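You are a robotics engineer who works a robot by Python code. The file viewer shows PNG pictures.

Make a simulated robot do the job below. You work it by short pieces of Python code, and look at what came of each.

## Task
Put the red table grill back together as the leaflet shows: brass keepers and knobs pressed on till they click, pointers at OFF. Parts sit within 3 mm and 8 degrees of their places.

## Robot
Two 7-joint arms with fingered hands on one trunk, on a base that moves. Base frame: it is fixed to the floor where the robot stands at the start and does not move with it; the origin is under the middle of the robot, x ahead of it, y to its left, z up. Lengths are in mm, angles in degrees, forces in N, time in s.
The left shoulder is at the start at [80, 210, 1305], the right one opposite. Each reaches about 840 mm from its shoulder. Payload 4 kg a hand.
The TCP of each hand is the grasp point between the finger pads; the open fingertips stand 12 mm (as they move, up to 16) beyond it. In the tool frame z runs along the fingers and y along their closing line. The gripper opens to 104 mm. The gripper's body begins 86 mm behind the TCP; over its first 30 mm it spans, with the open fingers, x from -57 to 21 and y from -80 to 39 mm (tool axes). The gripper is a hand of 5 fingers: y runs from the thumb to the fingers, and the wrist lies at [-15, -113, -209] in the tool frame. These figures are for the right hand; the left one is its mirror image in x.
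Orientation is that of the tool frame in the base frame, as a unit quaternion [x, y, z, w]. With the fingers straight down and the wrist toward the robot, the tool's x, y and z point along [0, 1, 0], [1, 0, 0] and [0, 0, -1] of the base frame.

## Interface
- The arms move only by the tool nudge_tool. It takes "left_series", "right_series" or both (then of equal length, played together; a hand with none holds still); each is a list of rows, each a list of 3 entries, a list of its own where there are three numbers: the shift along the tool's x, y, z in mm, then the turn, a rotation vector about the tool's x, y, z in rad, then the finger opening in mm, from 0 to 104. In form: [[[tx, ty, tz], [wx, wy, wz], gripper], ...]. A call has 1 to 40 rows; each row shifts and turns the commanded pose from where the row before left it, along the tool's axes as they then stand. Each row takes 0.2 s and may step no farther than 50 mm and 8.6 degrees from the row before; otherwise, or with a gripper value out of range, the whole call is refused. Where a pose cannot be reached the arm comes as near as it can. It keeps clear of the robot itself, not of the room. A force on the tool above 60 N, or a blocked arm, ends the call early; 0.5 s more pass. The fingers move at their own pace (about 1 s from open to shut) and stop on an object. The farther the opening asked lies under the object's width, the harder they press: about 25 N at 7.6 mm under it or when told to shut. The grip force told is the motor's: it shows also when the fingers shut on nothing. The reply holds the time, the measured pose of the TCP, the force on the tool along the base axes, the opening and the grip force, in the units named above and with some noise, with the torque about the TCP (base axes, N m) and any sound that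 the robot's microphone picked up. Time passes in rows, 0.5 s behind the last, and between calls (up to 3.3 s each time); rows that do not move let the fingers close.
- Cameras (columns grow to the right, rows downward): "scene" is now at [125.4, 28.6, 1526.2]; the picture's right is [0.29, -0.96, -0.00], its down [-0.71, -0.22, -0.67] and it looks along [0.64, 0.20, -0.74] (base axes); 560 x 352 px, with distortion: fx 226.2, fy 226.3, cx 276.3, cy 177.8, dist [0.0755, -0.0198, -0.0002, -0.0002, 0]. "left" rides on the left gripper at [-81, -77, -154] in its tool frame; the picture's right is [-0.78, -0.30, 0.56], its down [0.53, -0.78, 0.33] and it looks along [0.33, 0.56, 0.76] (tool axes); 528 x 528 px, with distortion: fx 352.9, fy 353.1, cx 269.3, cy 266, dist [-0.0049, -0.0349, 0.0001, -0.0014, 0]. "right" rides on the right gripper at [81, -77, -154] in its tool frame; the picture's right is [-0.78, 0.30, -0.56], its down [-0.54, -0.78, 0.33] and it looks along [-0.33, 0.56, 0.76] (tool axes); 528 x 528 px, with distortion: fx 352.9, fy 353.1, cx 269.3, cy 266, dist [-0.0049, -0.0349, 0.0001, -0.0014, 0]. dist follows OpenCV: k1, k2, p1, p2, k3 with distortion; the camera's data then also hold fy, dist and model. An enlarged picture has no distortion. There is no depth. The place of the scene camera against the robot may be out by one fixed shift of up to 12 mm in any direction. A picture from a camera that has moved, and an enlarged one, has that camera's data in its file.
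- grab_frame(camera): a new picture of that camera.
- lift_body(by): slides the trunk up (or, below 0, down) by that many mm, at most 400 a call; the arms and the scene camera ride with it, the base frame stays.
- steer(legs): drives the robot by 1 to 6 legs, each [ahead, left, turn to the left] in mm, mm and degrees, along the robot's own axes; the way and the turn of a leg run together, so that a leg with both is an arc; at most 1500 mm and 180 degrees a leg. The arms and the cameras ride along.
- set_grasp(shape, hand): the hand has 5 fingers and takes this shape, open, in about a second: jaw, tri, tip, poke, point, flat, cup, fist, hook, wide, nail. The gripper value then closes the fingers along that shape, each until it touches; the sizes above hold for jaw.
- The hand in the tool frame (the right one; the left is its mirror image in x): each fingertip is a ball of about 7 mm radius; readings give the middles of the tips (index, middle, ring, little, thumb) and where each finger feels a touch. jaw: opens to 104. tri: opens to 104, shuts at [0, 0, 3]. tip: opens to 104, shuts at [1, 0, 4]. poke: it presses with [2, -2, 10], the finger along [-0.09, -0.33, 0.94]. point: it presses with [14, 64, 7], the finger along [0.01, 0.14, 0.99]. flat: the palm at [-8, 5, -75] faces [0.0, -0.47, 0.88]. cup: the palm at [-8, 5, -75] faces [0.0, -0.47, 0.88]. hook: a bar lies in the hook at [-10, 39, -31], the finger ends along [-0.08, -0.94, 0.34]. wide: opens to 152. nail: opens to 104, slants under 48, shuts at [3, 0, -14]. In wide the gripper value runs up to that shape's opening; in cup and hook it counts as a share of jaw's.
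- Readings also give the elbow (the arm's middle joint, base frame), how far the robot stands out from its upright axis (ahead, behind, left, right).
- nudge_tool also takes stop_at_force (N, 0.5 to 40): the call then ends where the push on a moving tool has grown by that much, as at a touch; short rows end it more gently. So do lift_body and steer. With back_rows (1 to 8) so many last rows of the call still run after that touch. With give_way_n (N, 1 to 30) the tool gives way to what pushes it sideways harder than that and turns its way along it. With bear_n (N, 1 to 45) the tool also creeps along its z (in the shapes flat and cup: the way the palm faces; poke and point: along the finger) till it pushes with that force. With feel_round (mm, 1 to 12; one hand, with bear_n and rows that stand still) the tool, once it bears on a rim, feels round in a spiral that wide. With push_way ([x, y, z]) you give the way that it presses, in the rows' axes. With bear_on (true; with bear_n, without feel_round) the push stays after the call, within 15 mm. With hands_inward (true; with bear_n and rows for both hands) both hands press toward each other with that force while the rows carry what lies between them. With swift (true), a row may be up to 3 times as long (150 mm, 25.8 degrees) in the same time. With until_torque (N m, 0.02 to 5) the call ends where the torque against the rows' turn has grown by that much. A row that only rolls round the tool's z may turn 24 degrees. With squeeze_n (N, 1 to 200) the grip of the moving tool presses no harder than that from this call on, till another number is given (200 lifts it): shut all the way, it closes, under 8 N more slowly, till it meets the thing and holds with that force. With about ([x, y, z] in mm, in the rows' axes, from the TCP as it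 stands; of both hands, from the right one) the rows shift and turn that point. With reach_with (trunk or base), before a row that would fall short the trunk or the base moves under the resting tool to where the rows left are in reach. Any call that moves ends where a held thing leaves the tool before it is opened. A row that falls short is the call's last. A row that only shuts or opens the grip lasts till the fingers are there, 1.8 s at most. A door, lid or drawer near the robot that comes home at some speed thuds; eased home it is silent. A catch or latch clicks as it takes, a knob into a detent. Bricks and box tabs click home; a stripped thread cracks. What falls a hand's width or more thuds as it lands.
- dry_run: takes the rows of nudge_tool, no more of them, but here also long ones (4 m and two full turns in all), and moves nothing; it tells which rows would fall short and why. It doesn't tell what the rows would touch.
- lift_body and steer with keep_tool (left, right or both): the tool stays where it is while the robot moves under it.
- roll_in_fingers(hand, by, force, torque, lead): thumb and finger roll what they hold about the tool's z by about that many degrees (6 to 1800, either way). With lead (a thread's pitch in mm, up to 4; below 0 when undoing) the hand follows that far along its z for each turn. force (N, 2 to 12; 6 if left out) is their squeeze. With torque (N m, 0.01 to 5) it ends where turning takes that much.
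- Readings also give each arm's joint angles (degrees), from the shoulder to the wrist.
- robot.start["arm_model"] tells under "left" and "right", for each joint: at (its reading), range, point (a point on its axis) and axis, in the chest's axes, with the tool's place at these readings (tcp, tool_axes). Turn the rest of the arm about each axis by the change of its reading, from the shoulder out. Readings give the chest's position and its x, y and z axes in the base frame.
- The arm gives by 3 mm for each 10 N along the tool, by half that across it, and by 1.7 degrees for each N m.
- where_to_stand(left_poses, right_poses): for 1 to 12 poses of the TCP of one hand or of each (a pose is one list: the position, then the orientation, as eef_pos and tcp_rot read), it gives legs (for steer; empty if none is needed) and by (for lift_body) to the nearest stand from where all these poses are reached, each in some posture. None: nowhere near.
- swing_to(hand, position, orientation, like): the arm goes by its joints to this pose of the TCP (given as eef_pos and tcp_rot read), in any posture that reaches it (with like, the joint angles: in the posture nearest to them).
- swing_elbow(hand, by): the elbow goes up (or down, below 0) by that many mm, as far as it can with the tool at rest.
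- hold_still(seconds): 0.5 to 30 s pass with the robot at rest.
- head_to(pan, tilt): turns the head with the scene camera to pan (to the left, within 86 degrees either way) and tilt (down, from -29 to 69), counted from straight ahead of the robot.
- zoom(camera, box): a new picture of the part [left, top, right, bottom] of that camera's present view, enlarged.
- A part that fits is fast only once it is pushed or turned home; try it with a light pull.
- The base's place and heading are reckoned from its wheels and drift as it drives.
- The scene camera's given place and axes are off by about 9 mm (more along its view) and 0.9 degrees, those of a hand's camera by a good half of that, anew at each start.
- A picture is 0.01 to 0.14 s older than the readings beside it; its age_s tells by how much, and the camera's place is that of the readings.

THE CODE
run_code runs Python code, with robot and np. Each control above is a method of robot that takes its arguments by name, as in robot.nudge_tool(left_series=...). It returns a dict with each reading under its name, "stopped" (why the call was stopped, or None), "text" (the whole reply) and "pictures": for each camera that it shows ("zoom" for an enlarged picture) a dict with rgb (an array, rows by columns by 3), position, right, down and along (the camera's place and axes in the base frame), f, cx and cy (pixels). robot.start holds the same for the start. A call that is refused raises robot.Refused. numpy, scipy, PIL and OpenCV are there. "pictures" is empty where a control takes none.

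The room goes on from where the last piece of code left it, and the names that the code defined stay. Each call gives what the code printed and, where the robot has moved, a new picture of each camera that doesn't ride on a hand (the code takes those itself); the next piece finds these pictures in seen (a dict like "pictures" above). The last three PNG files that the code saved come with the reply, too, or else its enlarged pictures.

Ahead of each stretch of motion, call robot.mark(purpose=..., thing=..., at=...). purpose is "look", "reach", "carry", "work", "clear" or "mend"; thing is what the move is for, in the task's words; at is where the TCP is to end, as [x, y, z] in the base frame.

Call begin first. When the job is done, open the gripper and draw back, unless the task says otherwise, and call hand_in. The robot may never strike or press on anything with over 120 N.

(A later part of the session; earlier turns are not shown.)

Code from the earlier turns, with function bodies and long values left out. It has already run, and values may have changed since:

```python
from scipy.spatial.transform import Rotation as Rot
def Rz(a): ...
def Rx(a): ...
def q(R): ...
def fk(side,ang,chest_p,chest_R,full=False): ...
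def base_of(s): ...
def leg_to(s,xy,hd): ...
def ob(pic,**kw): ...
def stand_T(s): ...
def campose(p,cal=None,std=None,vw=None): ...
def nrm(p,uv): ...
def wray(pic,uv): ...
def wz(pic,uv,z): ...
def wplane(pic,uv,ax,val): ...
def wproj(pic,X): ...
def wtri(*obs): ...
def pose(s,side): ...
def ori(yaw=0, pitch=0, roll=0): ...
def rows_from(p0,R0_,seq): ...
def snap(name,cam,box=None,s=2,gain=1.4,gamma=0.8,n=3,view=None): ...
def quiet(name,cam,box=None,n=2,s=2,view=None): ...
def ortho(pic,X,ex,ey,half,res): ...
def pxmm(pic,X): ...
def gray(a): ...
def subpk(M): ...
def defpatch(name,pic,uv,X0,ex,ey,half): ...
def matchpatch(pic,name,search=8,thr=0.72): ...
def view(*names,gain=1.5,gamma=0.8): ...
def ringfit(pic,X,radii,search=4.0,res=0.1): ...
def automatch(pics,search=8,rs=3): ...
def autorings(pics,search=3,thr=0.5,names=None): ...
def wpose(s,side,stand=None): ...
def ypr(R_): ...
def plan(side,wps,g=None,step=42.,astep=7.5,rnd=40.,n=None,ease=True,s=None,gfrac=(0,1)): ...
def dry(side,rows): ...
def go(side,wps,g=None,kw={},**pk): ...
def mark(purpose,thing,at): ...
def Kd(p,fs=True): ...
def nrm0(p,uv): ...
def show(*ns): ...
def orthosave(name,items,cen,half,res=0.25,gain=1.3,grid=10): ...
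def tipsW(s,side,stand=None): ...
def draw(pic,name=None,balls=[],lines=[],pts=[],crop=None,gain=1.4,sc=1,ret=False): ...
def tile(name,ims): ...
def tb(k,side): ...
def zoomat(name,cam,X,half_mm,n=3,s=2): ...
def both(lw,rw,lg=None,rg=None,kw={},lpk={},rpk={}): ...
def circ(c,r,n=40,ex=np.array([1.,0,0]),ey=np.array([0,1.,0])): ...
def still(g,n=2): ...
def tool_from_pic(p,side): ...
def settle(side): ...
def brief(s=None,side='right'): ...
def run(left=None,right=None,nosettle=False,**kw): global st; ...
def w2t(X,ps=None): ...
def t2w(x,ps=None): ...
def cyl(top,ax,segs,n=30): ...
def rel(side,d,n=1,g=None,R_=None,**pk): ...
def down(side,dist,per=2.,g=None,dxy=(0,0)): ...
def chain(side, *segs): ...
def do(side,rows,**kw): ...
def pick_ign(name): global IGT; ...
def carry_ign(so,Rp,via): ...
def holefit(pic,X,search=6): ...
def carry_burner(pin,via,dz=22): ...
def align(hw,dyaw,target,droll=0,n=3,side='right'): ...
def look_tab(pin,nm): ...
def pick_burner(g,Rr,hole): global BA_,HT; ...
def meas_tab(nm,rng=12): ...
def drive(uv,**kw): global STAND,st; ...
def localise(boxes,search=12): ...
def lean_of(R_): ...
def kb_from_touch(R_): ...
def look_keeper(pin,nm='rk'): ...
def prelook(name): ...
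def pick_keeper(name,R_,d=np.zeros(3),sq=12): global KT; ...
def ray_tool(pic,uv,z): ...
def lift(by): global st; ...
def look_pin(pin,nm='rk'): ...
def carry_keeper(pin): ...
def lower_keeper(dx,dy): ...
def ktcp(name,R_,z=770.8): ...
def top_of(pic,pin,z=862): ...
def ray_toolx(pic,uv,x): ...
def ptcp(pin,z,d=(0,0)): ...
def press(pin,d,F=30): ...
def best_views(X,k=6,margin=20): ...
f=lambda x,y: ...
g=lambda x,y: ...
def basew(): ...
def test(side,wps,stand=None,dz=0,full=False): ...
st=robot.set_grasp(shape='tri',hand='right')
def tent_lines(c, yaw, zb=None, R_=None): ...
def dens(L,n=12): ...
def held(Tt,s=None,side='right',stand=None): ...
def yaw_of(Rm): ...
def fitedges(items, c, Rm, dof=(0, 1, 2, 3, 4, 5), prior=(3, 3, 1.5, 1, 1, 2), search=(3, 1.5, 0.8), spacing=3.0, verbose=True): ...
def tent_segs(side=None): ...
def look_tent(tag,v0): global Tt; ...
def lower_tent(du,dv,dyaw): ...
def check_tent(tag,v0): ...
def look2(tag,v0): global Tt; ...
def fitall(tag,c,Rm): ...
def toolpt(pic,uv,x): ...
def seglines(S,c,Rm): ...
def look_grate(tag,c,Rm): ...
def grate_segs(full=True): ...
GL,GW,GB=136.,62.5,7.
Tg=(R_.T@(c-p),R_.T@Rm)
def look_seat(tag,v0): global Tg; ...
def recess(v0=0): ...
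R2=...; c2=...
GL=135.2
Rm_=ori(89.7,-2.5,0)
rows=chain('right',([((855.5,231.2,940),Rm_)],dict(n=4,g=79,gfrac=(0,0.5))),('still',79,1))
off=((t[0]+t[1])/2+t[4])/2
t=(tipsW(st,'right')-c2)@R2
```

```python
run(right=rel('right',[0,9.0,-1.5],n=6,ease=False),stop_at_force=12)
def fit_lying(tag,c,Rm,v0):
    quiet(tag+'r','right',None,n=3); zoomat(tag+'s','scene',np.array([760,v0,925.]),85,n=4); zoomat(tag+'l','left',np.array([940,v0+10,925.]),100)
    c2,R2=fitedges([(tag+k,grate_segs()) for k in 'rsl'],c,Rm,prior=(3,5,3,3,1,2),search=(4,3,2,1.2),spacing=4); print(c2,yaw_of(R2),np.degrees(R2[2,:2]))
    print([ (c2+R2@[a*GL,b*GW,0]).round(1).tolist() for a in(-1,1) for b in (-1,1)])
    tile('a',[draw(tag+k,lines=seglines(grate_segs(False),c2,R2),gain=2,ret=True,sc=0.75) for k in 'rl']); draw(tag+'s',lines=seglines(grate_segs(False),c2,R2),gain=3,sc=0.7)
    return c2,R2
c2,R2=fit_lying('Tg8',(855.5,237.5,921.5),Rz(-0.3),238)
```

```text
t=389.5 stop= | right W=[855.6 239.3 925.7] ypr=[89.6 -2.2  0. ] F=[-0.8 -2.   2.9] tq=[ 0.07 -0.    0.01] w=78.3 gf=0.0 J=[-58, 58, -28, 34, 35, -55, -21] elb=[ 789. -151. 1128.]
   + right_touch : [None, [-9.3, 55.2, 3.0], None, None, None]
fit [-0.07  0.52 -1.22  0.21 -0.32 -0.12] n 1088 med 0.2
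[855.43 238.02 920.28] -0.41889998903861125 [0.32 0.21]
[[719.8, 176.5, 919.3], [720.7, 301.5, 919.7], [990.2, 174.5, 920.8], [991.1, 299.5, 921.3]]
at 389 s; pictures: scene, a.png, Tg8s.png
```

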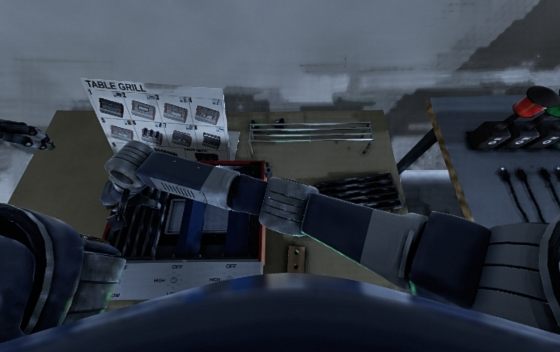

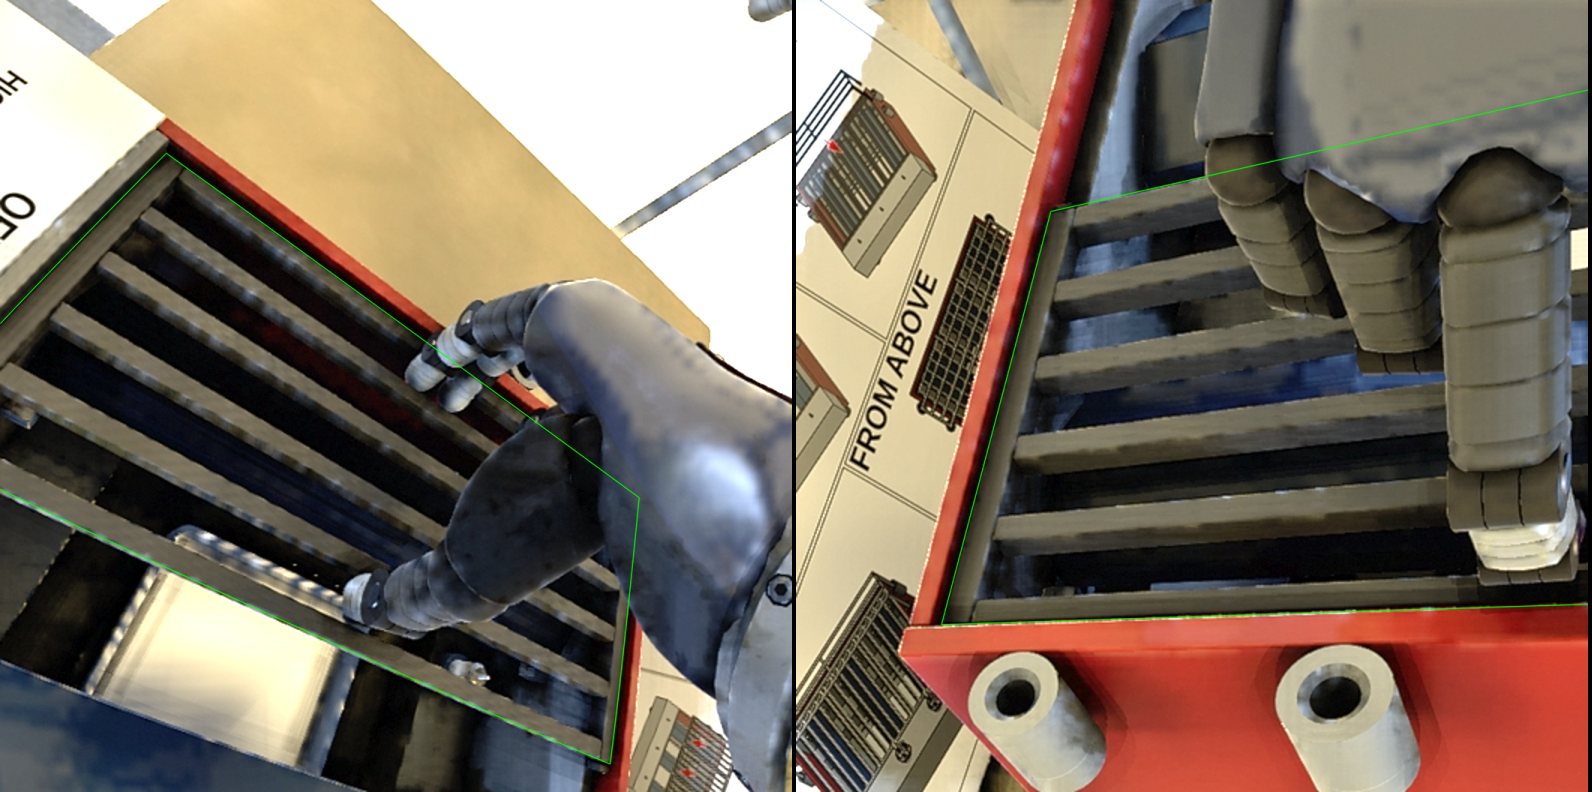

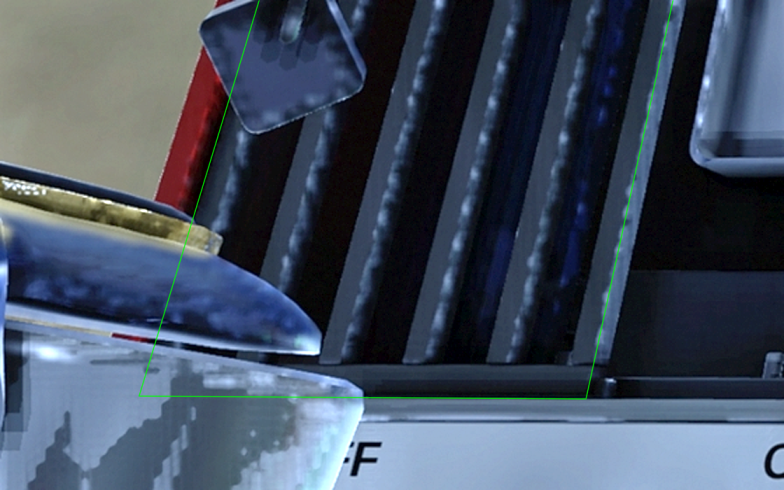

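```python
p,R_=wpose(st,'right'); cg2=np.array([937.4,-402.3,790.1]); Rgp=ori(8.3,0.8,0)
mark('reach','grate 2 of 3',(cg2[0],cg2[1],788))
go('right',[(p+[0,-1,25],R_),((865,150,975),ori(86)),((905,-200,965),ori(45)),((cg2[0],cg2[1],880),Rgp),((cg2[0],cg2[1],808),Rgp)],g=78.5,rnd=30)
def over_grate(tag,c,Rm):
    quiet(tag,'right',None,n=3); zoomat(tag+'a','right',c+Rm@[120,0,0],75); zoomat(tag+'b','right',c+Rm@[-125,35,0],50); zoomat(tag+'s','scene',c+Rm@[80,0,0],70,n=4)
    c1,R1=fitedges([(tag+k,grate_segs()) for k in ('','a','b')],c,Rm,dof=(0,1,2,5),search=(3,2,1.2),spacing=4); print(c1,yaw_of(R1))
    t=(tipsW(st,'right')-c1)@R1; print('tips in grate frame',t[[0,1,4]].round(1).tolist())
    tile('a',[draw(tag+k,lines=seglines(grate_segs(),c1,R1),ret=True,sc=0.75,gain=2) for k in ('','a')]); draw(tag+'s',lines=seglines(grate_segs(),c1,R1),sc=0.7,gain=3)
    return c1,R1,((t[0]+t[1])/2+t[4])/2
GL=135.8
c1,R1,off=over_grate('Tg9',cg2,Rz(98.3))
```

```text
t=393.9 stop= | right W=[ 940.8 -402.7  811.6] ypr=[ 8.5  0.9 -0.2] F=[ 0.3 -0.3 -0.2] tq=[-0.02  0.01 -0.05] w=78.3 gf=0.1 J=[9, -18, 10, 103, 24, -52, -35] elb=[ 542. -336. 1023.]
fit [ 0.62 -1.26  0.12  0.    0.   -0.06] n 906 med 0.08
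[ 938.02 -403.56  790.22] 98.2373231660351
tips in grate frame [[9.1, -47.9, 18.5], [-7.2, -49.0, 18.8], [0.3, 44.5, 17.3]]
at 394 s; pictures: scene, a.png, Tg9s.png
```

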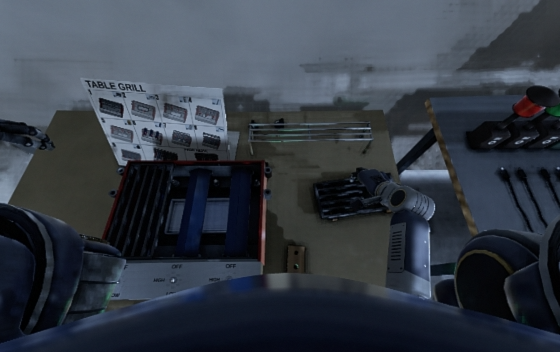

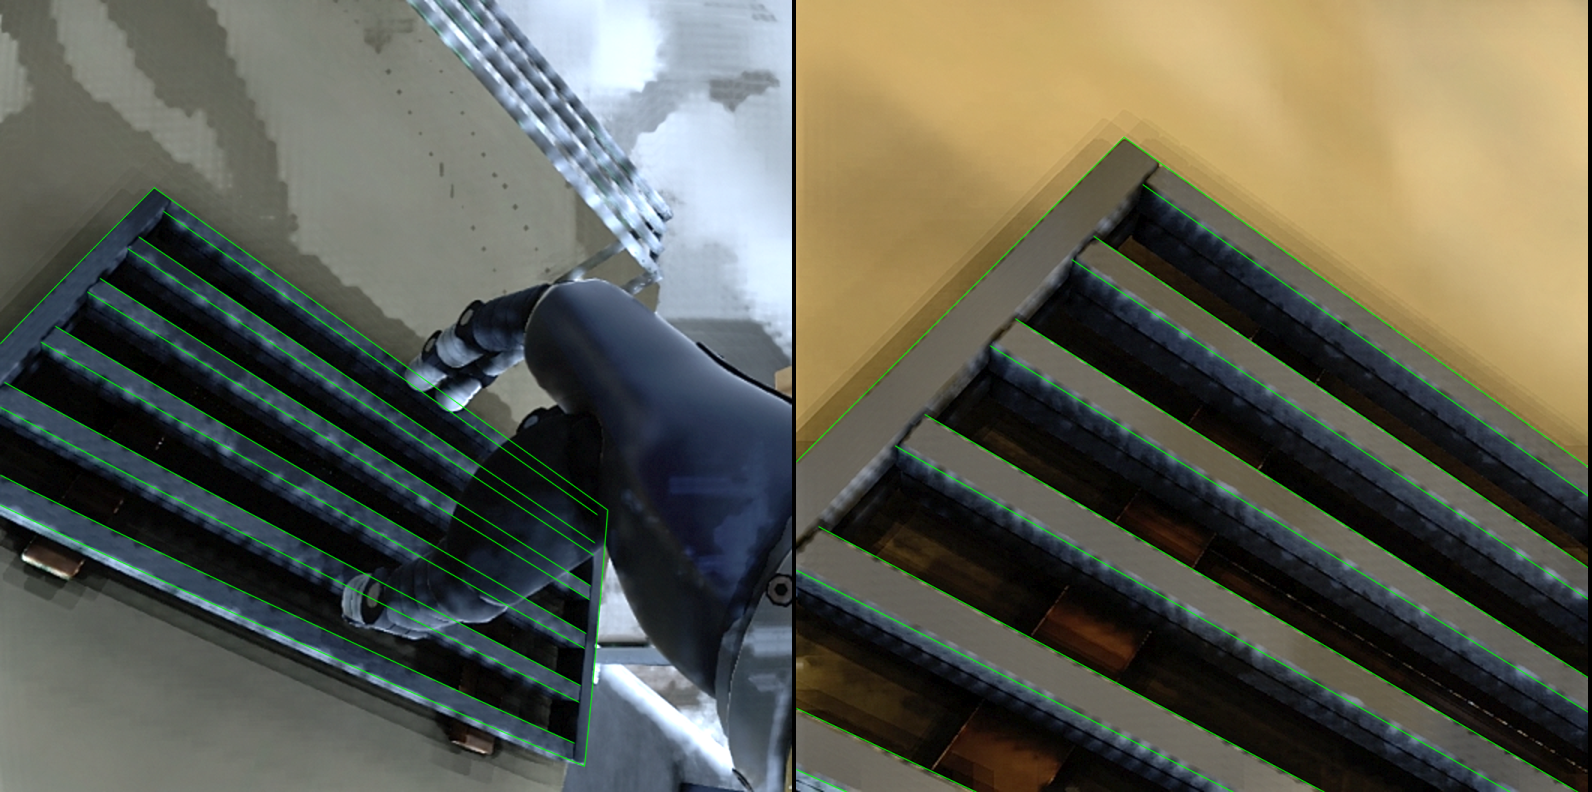

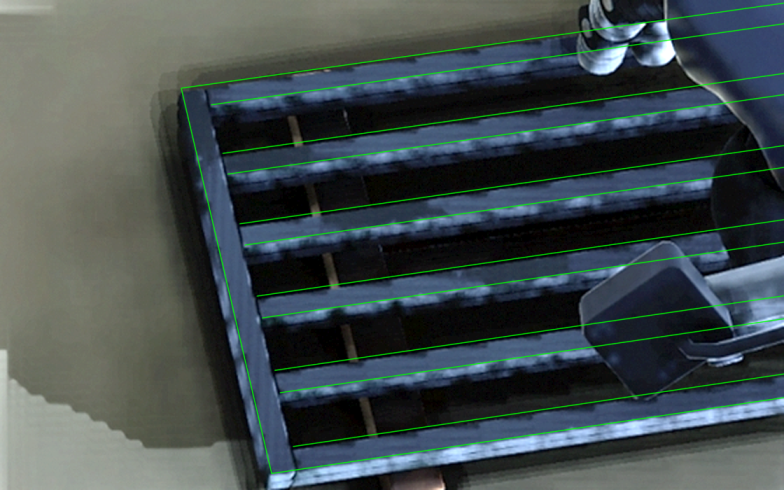

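```python
p,R_=wpose(st,'right'); d=R1@np.array([-off[0],-off[1],0])*0.75
rows=rel('right',[d[0],d[1],-(p[2]-799)],n=2,ease=False)+down('right',12.6,2.1)
run(right=rows,stop_at_force=9)
quiet('Tg10','right',None,n=2); c1,R1=fitedges([('Tg10',grate_segs())],c1,R1,dof=(0,1,2,5),search=(3,2,1.2),spacing=4); print(c1)
t=(tipsW(st,'right')-c1)@R1; print('tips in grate frame',t[[0,1,4]].round(1).tolist(),st['right_fingertips'])
```

```text
t=395.8 stop= | right W=[ 937.5 -402.6  789.4] ypr=[ 8.5  1.5 -0.3] F=[-2.   0.5  6. ] tq=[ 0.03 -0.31  0.03] w=77.4 gf=0.1 J=[8, -18, 10, 98, 26, -48, -38] elb=[ 541. -339. 1026.]
   + right_touch : [None, [-9.0, 51.8, 1.0], None, None, [-0.2, -53.7, -2.1]]
fit [-1.36  1.93 -0.3   0.    0.   -0.01] n 602 med 0.12
[ 936.66 -401.63  789.92]
tips in grate frame [[7.6, -45.7, -3.0], [-10.1, -46.5, -2.5], [-1.3, 46.7, -5.2]] [[8.4, 45.0, 3.6], [-9.3, 45.7, 3.2], [-24.6, -7.4, -55.9], [-36.1, -7.8, -61.7], [0.0, -47.5, 3.4]]
at 396 s; pictures: scene
```

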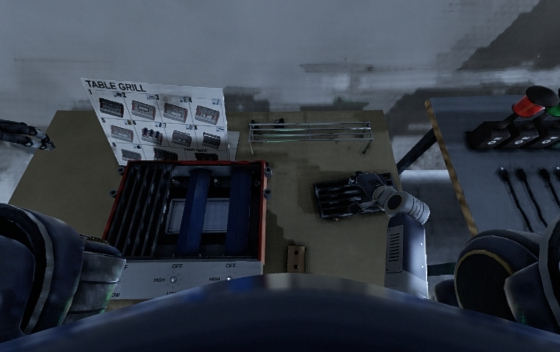

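```python
p,R_=wpose(st,'right')
rows=plan('right',[(p+[-0.5,0,-0.6],ori(8.5,0.6,-0.3))],n=2,ease=False,g=62,gfrac=(0,0.01))+still(62,2)
run(right=rows,squeeze_n=1.5)
t=(tipsW(st,'right')-c1)@R1; print('tips in grate frame',t[[0,1,4]].round(1).tolist(),st['right_fingertips'])
```

```text
t=396.9 stop= | right W=[ 938.2 -402.   789. ] ypr=[ 8.3  1.  -0.6] F=[-2.9  0.4  7.9] tq=[-0.01 -0.48  0.01] w=73.5 gf=2.1 J=[8, -18, 10, 98, 25, -48, -37] elb=[ 541. -338. 1028.]
   + right_touch : [[8.3, 38.6, 3.9], [-8.2, 49.4, 0.4], None, None, [0.1, -39.3, 2.9]]
tips in grate frame [[6.8, -46.3, -4.2], [-9.0, -45.7, -3.1], [-0.9, 44.4, -4.7]] [[7.4, 44.8, 4.0], [-8.4, 44.2, 3.0], [-25.1, -7.1, -58.0], [-36.5, -7.9, -63.6], [-0.2, -45.9, 2.9]]
at 397 s; pictures: scene
```

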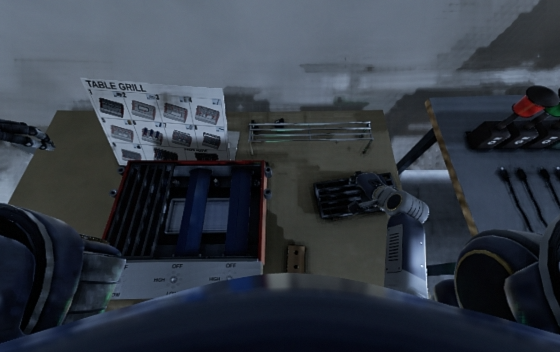

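```python
p,R_=wpose(st,'right'); piv=p+R_@[0,45,3]; D=Rot.from_rotvec(R_[:,0]*np.radians(-1.3)).as_matrix()
print((piv+D@(p+R_@[0,-45,3]-piv))-(p+R_@[0,-45,3]))
run(right=plan('right',[(piv+D@(p-piv),D@R_)],n=2,ease=False),squeeze_n=1.5)
run(right=still(62,4),squeeze_n=16)
quiet('Tg11','right',None,n=3); c1,R1=fitedges([('Tg11',grate_segs())],c1,R1,dof=(0,1,2,5),search=(2,1.2),spacing=4); print(c1)
t=(tipsW(st,'right')-c1)@R1; print('tips in grate frame',t[[0,1,4]].round(1).tolist(),st['right_fingertips'])
```

```text
[ 0.06 -0.01 -2.04]
t=397.5 stop= | right W=[ 937.  -403.1  787.3] ypr=[ 8.1  2.3 -0.4] F=[-1.8  0.4  6.9] tq=[ 0.   -0.34  0.02] w=73.4 gf=1.5 J=[8, -19, 10, 98, 27, -46, -39] elb=[ 539. -334. 1025.]
   + right_touch : [[8.8, 38.9, 4.2], [-8.1, 49.8, 1.3], None, None, [0.6, -38.7, 3.0]]
t=398.4 stop= | right W=[ 938.6 -403.3  788.7] ypr=[ 8.1  2.1 -0.4] F=[-1.5  0.2  7. ] tq=[ 0.01 -0.17 -0.04] w=73.4 gf=15.9 J=[8, -19, 10, 98, 27, -46, -38] elb=[ 539. -336. 1028.]
   + right_touch : [[9.4, 39.9, 4.4], [-9.2, 43.3, 1.3], None, None, [0.2, -39.3, 3.7]]
fit [ 0.9  -0.88  1.01  0.    0.    0.09] n 540 med 0.1
[ 937.57 -402.51  790.93]
tips in grate frame [[7.8, -44.5, -4.6], [-11.2, -44.2, -3.4], [-1.3, 42.5, -7.7]] [[9.0, 43.5, 3.9], [-10.1, 43.3, 2.8], [-24.9, -6.0, -62.3], [-36.6, -6.2, -68.9], [-0.5, -43.5, 3.8]]
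at 398 s; pictures: scene
```

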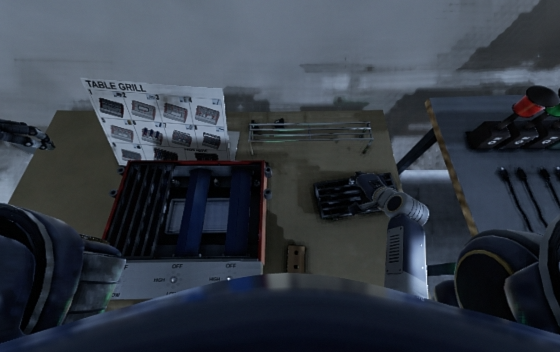

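```python
p,R_=wpose(st,'right'); Tg=(R_.T@(c1-p),R_.T@R1@Rz(180)); print(Tg[0])
mark('carry','grate 2 of 3',(855.5,107.5,919))
rows=[[(R_.T@np.array([0,0,h])).tolist(),[0,0,0],62] for h in (2.5,3,5,8,10,9,5)]
run(right=rows); print(st['right_fingertips'])
def inhand(tag):
    global Tg
    quiet(tag,'right',None,n=3); c,Rm=held(Tg)
    c,Rm=fitedges([(tag,grate_segs())],c,Rm,prior=(1,1,2,2,1,1),search=(3,2,1.2),spacing=4); print(c,yaw_of(Rm),np.degrees(Rm[2,:2]))
    p,R_=wpose(st,'right'); Tg=(R_.T@(c-p),R_.T@Rm)
    t=(tipsW(st,'right')-c)@Rm; print(Tg[0],'tips in grate frame',t[[0,1,4]].round(1).tolist()); return c,Rm
c,Rm=inhand('Tg12'); draw('Tg12',lines=seglines(grate_segs(),c,Rm),gain=2,sc=0.7)
```

```text
[ 0.95 -0.8  -2.3 ]
t=400.3 stop= | right W=[ 936.5 -402.3  825.8] ypr=[ 8.1  1.2 -0.1] F=[ 0.2 -0.4 -8.6] tq=[-0.03 -0.    0.  ] w=73.8 gf=15.9 J=[9, -19, 10, 106, 24, -54, -34] elb=[ 541. -339. 1024.]
   + right_touch : [[9.1, 38.8, 4.3], [-9.1, 39.0, 3.5], None, None, [-0.8, -39.5, 2.9]]
[[9.0, 43.5, 3.9], [-8.9, 42.8, 4.7], [-24.5, -5.5, -64.6], [-37.5, -4.1, -69.2], [-0.5, -43.5, 3.8]]
fit [-0.03 -0.44 -1.09  0.83  0.08 -0.2 ] n 559 med 0.14
[ 935.53 -401.96  827.01] -81.83819315434592 [-1.1  -0.92]
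[ 0.52 -0.91 -1.21] tips in grate frame [[-8.4, 44.6, -3.7], [9.5, 43.9, -4.1], [1.1, -42.4, -6.5]]
at 400 s; pictures: scene, Tg12.png
```

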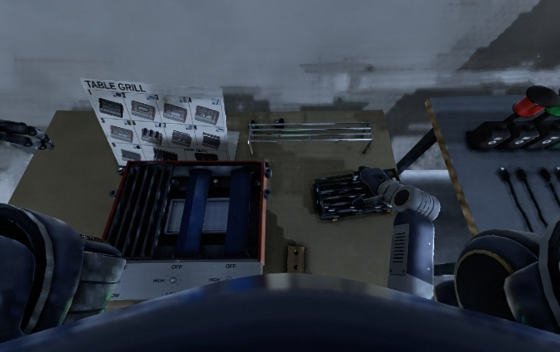

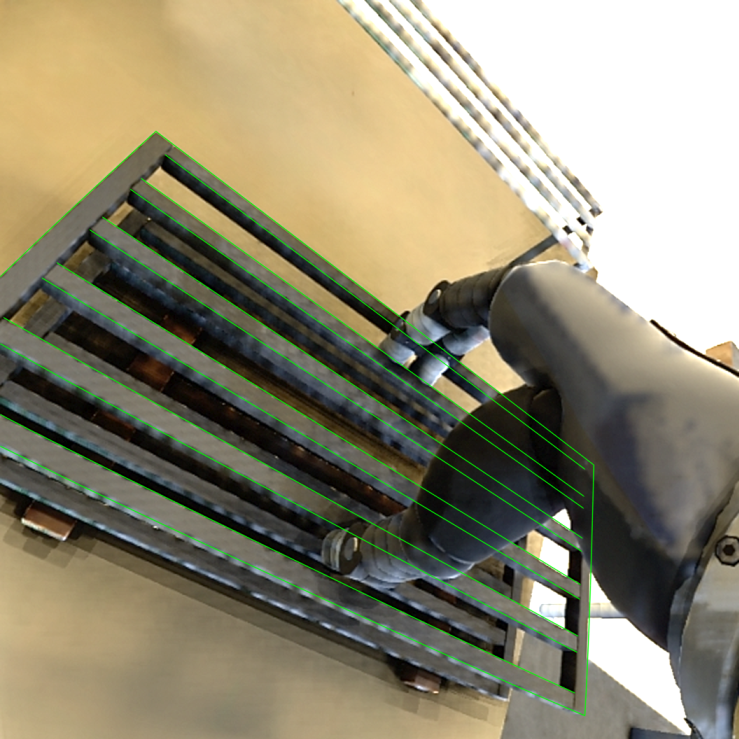

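```python
def carry_grate(v0,u0):
    tg=np.array([u0,v0,920.3]); Rt=Rz(-0.35)@Tg[1].T; pt=tg-Rt@Tg[0]; print(pt,ypr(Rt)); y=ypr(Rt)
    o=lambda a: Rz(a-y[0])@Rt
    wp=[((935,-385,915),o(14)),((915,-280,960),o(40)),((875,min(v0-90,-40),958),o(76)),((pt[0],v0-12,950),Rt),(pt+[0,0,17],Rt)]
    go('right',wp,step=32,astep=6.5,rnd=35)
carry_grate(107.6,855.0)
def look_seat(tag,v0):
    c1,R1=inhand(tag+'r'); zoomat(tag+'s','scene',np.array([745,v0,925.]),70,n=4); zoomat(tag+'l','left',np.array([960,v0+10,925.]),85)
    c2,R2=fitedges([(tag+'s',grate_segs()),(tag+'l',grate_segs())],c1,R1,dof=(0,1,2,5),search=(3,2,1.2),spacing=4); print('others',c2,yaw_of(R2))
    foot=seglines(grate_segs(False),np.r_[c2[:2],915],Rz(yaw_of(R2)))
    for k in 'sl': draw(tag+k,lines=seglines(grate_segs(False),c2,R2)+foot,gain=2.5)
    return c1,R1,c2,R2
c1,R1,c2,R2=look_seat('Tg13',107.6)
```

```text
[855.55 108.55 919.13] [89.65  2.07 -1.2 ]
t=405.0 stop= | right W=[856.3 107.1 933.8] ypr=[89.8  2.1 -1.3] F=[-1.  -0.5 -8.4] tq=[0.02 0.03 0.  ] w=72.8 gf=15.9 J=[-40, 30, -27, 80, 27, -70, -23] elb=[ 762. -276. 1034.]
   + right_touch : [[8.8, 39.3, 3.6], [-8.2, 39.0, 4.3], None, None, [0.3, -37.5, 2.5]]
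fit [-1.6   0.51 -0.96  0.34  0.47  0.47] n 566 med 0.15
[854.1  106.67 933.98] 0.2382211595220374 [-0.36  0.33]
[ 2.14 -0.44 -0.27] tips in grate frame [[-6.5, 44.0, -3.1], [10.8, 45.0, -3.0], [1.7, -42.7, -4.4]]
fit [-1.09 -0.74 -1.04  0.    0.    0.05] n 417 med 0.11
others [853.01 105.93 932.94] 0.2861922472687876
at 405 s; pictures: scene, Tg13s.png, Tg13l.png
```

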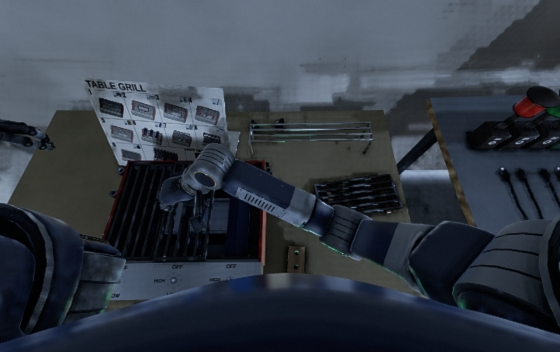

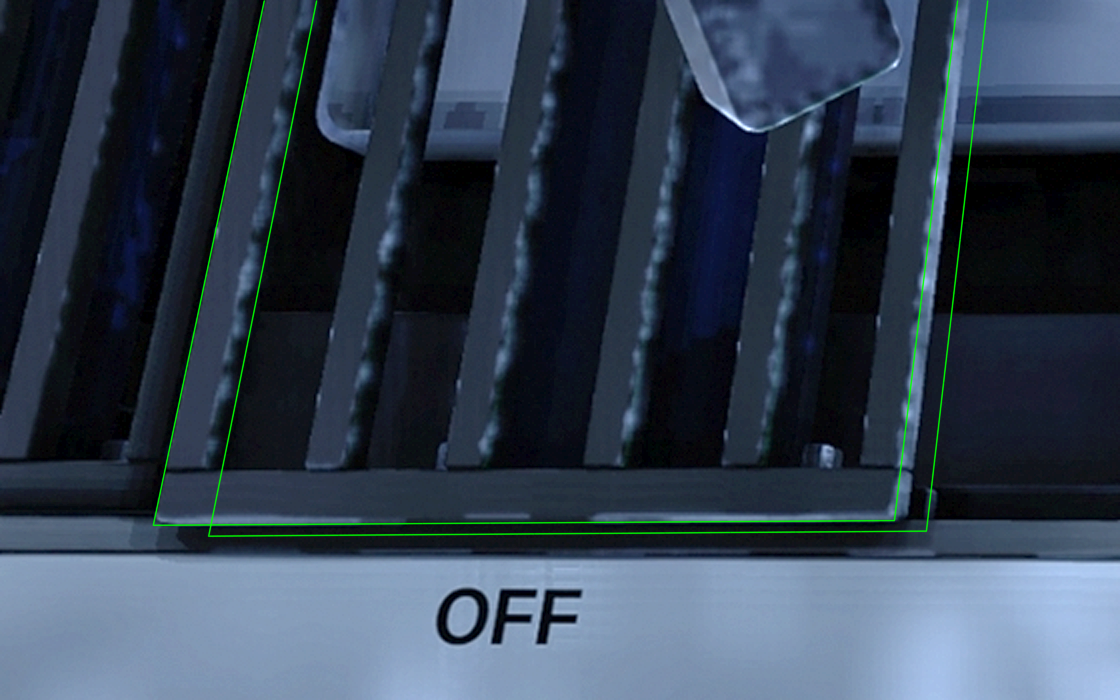

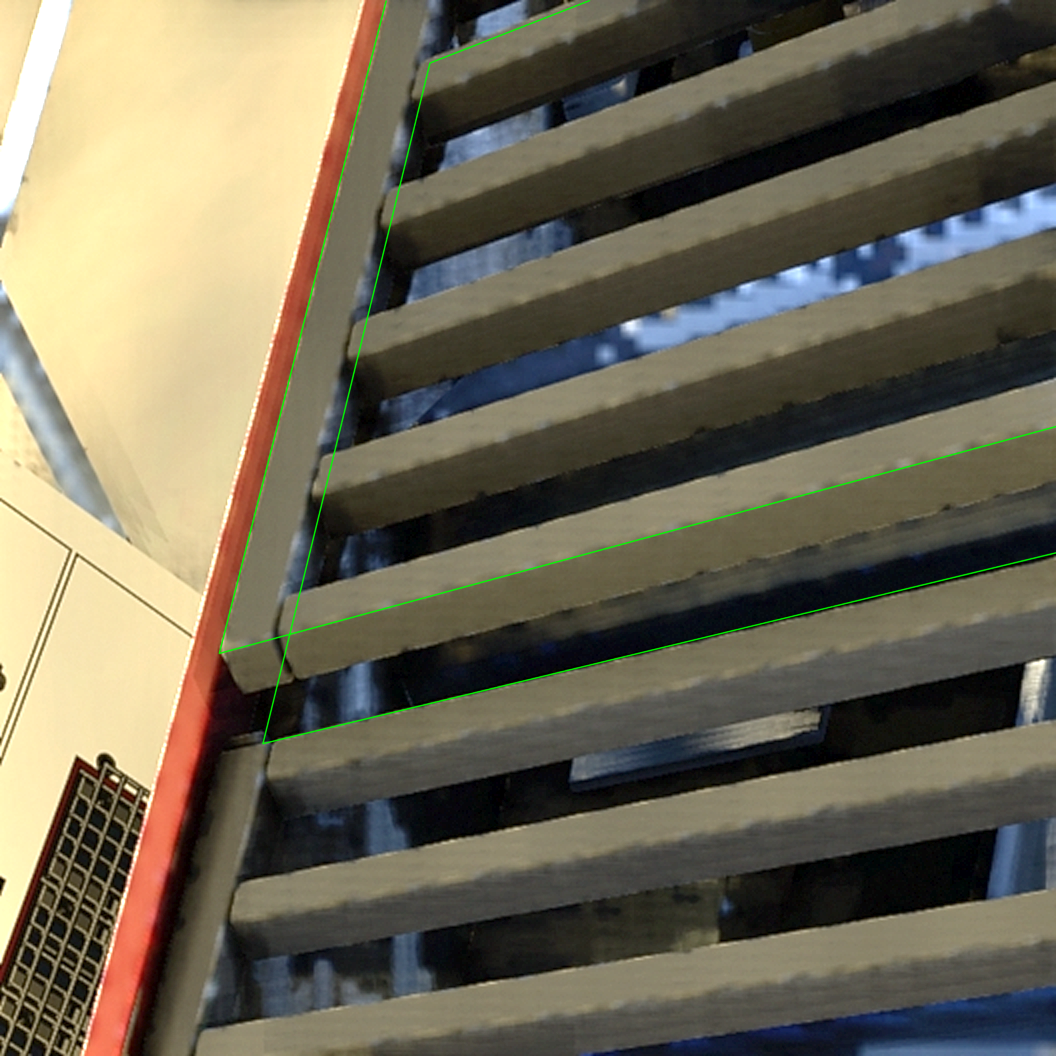

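```python
def lower_grate(du,dv,dyaw,h):
    p,R_=wpose(st,'right'); Rn=Rz(dyaw)@R_
    rows=plan('right',[(p+[du,dv,0.3],Rn)],n=1,ease=False)+still(62,1)+[[(Rn.T@np.array([0,0,-3.])).tolist(),[0,0,0],62]]*int(np.ceil(h/3))
    run(right=rows,stop_at_force=9)
lower_grate(1.6,1.1,-0.55,19)
c1,R1,c2,R2=look_seat('Tg14',107.6)
print([ (c2+R2@[a*GL,b*GW,0]).round(1).tolist() for a in(-1,1) for b in (-1,1)])
```

```text
t=407.0 stop=stopped in row 8 (right hand): the force on the tool changed by as much as was asked; the commanded pose now lies on the row's line, as far along as t | right W=[857.1 108.8 927.9] ypr=[89.1  1.7 -1.2] F=[ 1.4 -0.5 -6.2] tq=[-0.03  0.02 -0.01] w=70.8 gf=15.7 J=[-40, 30, -27, 78, 27, -68, -23] elb=[ 766. -272. 1037.]
   + right_touch : [[9.0, 38.4, 3.7], [-9.0, 38.4, 3.0], None, None, [1.1, -39.2, 3.2]]
fit [ 1.4  -0.29  0.02 -0.   -0.53 -0.83] n 568 med 0.12
[856.32 108.05 928.17] -1.2171315429729026 [ 0.08 -0.02]
[ 0.74 -0.71 -0.27] tips in grate frame [[-8.8, 43.9, -2.8], [10.0, 44.7, -2.5], [0.3, -43.5, -4.7]]
fit [-1.39  0.09 -0.5   0.    0.    0.05] n 416 med 0.1
others [854.93 108.15 927.67] -1.16685265194488
[[717.9, 48.4, 927.5], [720.4, 173.4, 927.4], [989.4, 42.9, 927.9], [992.0, 167.9, 927.8]]
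at 407 s; pictures: scene, Tg14s.png, Tg14l.png
```

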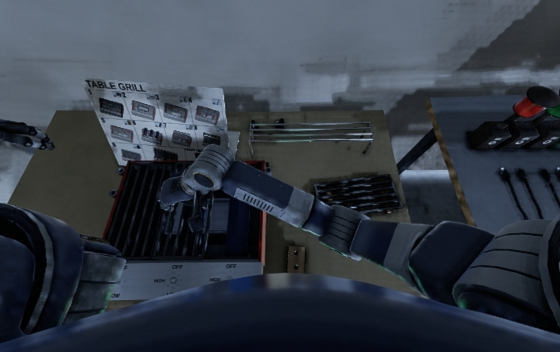

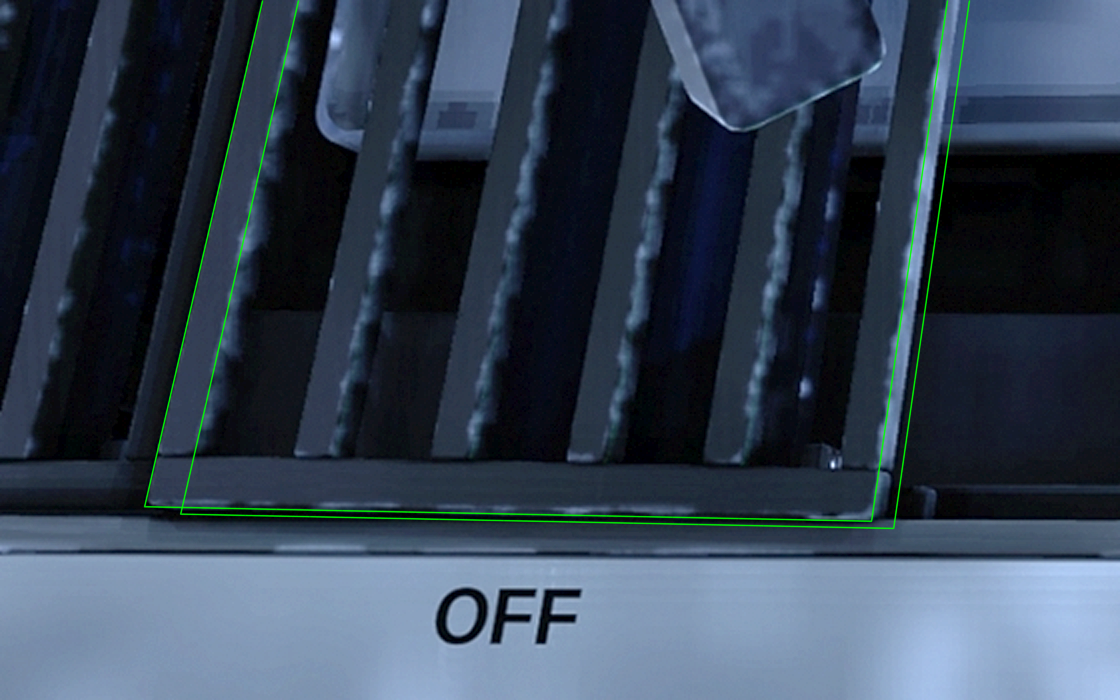

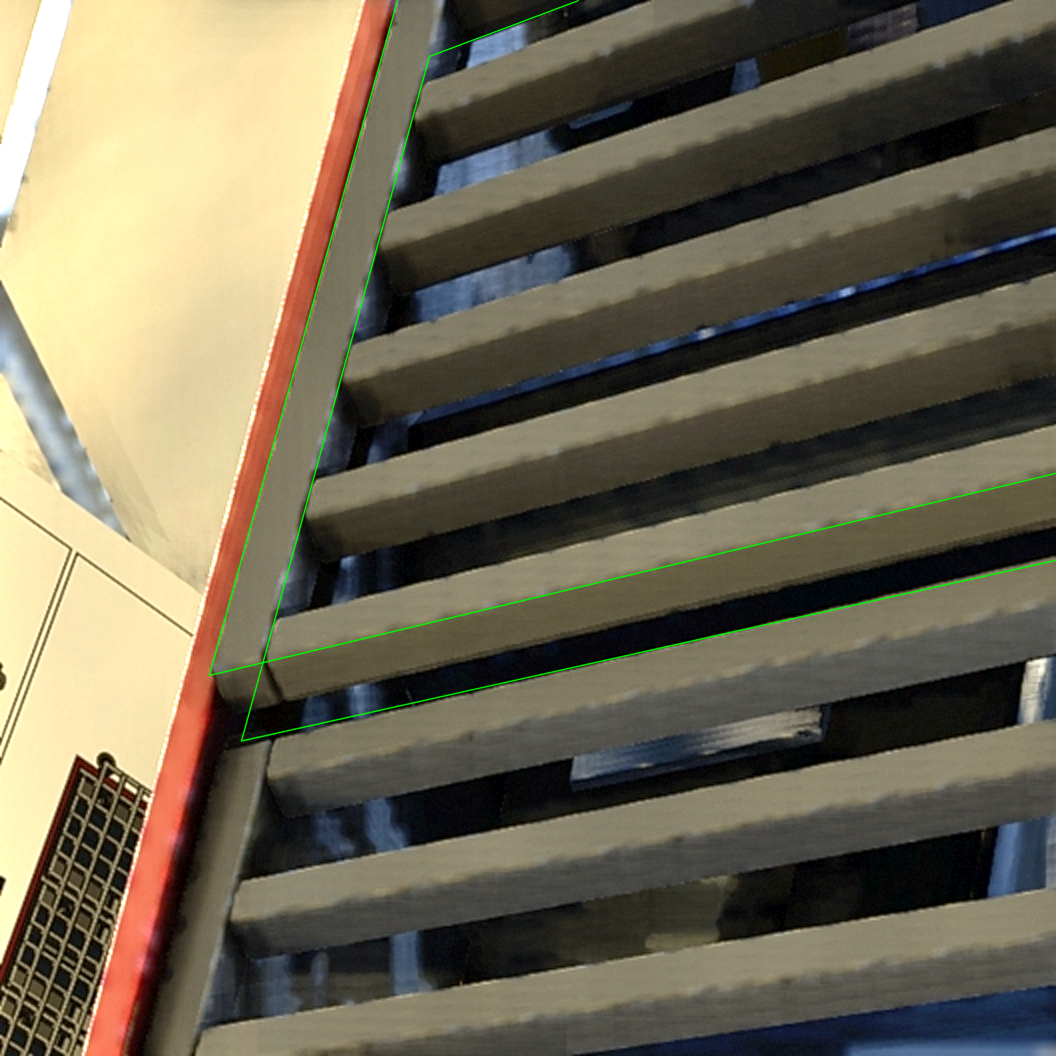

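```python
p,R_=wpose(st,'right'); Rn=Rz(0.75)@R_
rows=plan('right',[(p+[0,-0.3,0],Rn)],n=2,ease=False)+still(62,1)+[[(Rn.T@np.array([0,0,-2.])).tolist(),[0,0,0],62]]*7
run(right=rows,stop_at_force=9)
c1,R1,c2,R2=look_seat('Tg15',107.6)
print([ (c2+R2@[a*GL,b*GW,0]).round(1).tolist() for a in(-1,1) for b in (-1,1)])
```

```text
t=409.1 stop=stopped in row 8 (right hand): the force on the tool changed by as much as was asked; the commanded pose now lies on the row's line, as far along as t | right W=[855.7 108.4 925.8] ypr=[89.9  1.9 -1.5] F=[ 0.6  0.6 -8.1] tq=[0.03 0.   0.01] w=73.3 gf=16.5 J=[-40, 30, -27, 78, 28, -68, -24] elb=[ 762. -277. 1035.]
   + right_touch : [[8.7, 38.6, 4.2], [-8.8, 39.5, 4.0], None, None, [-0.4, -39.5, 3.2]]
fit [-1.03 -0.78  0.93 -0.42  0.09  0.52] n 558 med 0.16
[853.93 106.93 926.99] 0.03401173156221071 [ 0.21 -0.25]
[ 1.75 -1.46 -1.25] tips in grate frame [[-7.3, 44.7, -3.4], [11.5, 45.4, -3.1], [2.5, -42.3, -5.2]]
fit [ 0.35  0.49 -2.59  0.    0.   -0.19] n 386 med 0.25
others [854.28 107.42 924.39] -0.15112221497070674
[[718.3, 45.3, 924.2], [718.6, 170.3, 923.6], [989.9, 44.6, 925.2], [990.2, 169.6, 924.6]]
at 409 s; pictures: scene, Tg15s.png, Tg15l.png
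```

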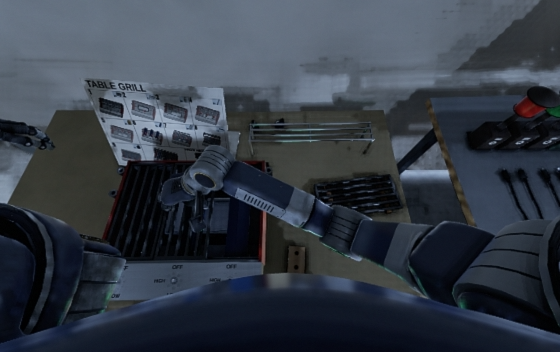

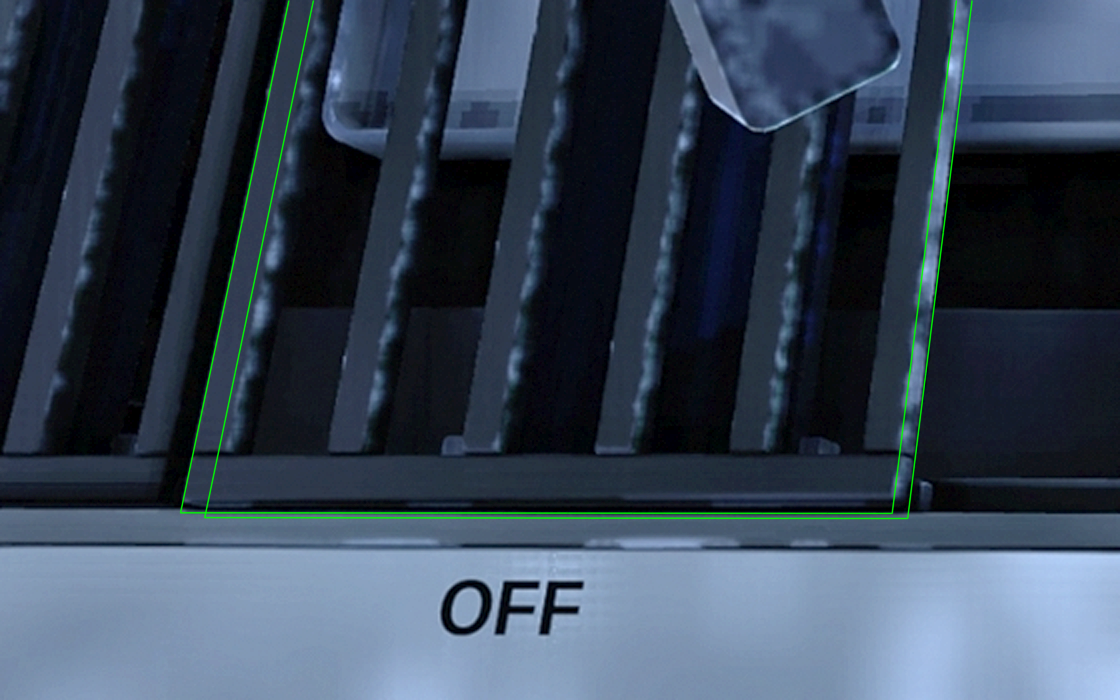

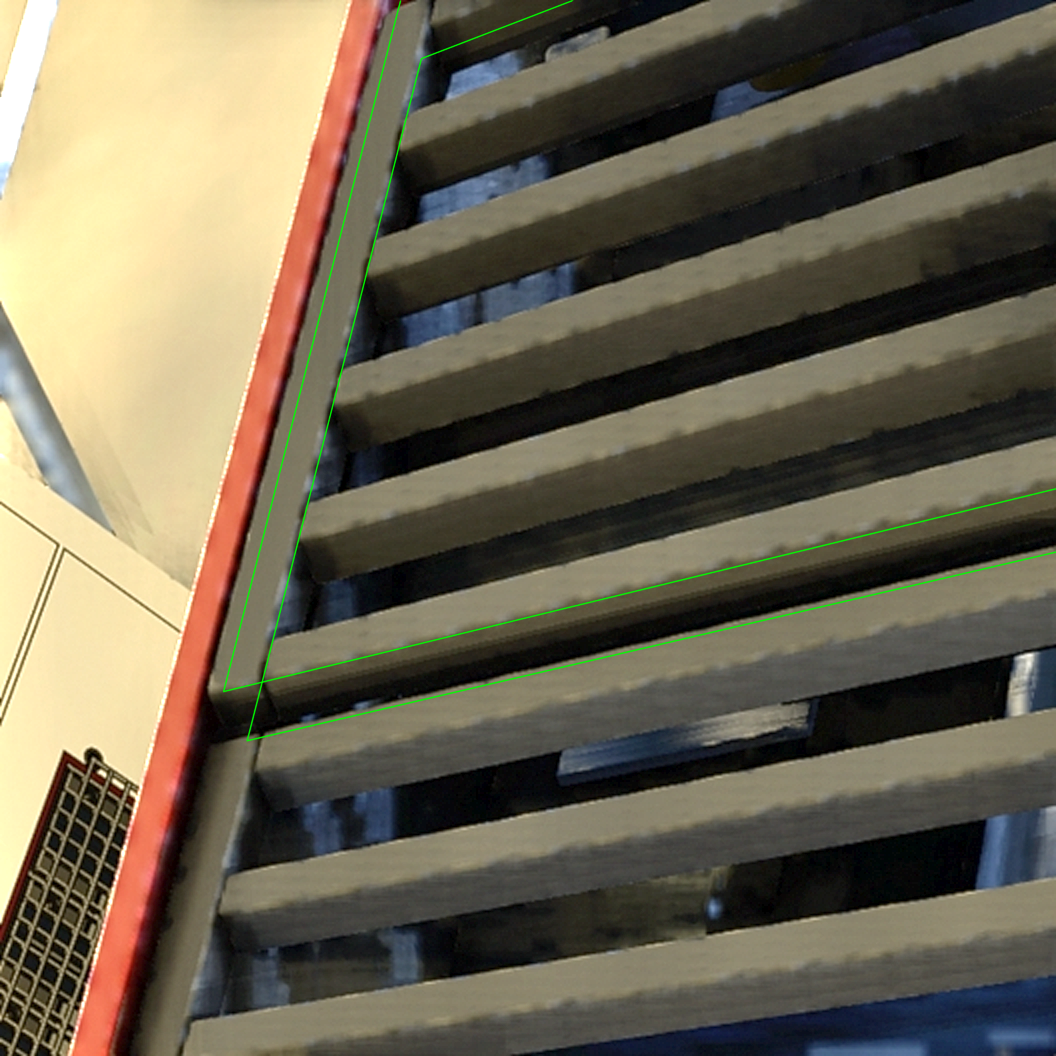

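```python
p,R_=wpose(st,'right')
run(right=plan('right',[(p+[0.4,0,-8.0],Rz(-0.15)@R_)],n=4,ease=False))
c1,R1,c2,R2=look_seat('Tg16',107.6)
print([ (c2+R2@[a*GL,b*GW,0]).round(1).tolist() for a in(-1,1) for b in (-1,1)])
```

```text
t=410.1 stop= | right W=[858.  109.3 921.7] ypr=[89.8  1.9 -1.5] F=[-0.5  0.9 -3.6] tq=[-0.2   0.03 -0.03] w=73.3 gf=15.9 J=[-40, 30, -27, 77, 28, -68, -24] elb=[ 761. -275. 1034.]
   + right_touch : [[8.5, 39.1, 4.1], [-9.2, 39.4, 4.1], None, None, [-0.6, -39.4, 2.7]]
fit [-1.34  0.72 -0.72 -0.04  0.2   0.03] n 572 med 0.11
[854.86 108.49 922.14] 0.00242484887838965 [ 0.11 -0.27]
[ 3.11 -0.76 -0.54] tips in grate frame [[-5.9, 44.0, -2.7], [11.6, 45.1, -2.8], [3.8, -43.0, -4.5]]
fit [ 0.24 -0.84 -2.24  0.    0.   -0.12] n 441 med 0.16
others [855.1  107.64 919.9 ] -0.11327722283725883
[[719.2, 45.4, 919.9], [719.4, 170.4, 919.4], [990.8, 44.9, 920.4], [991.0, 169.9, 919.9]]
at 410 s; pictures: scene, Tg16s.png, Tg16l.png
```

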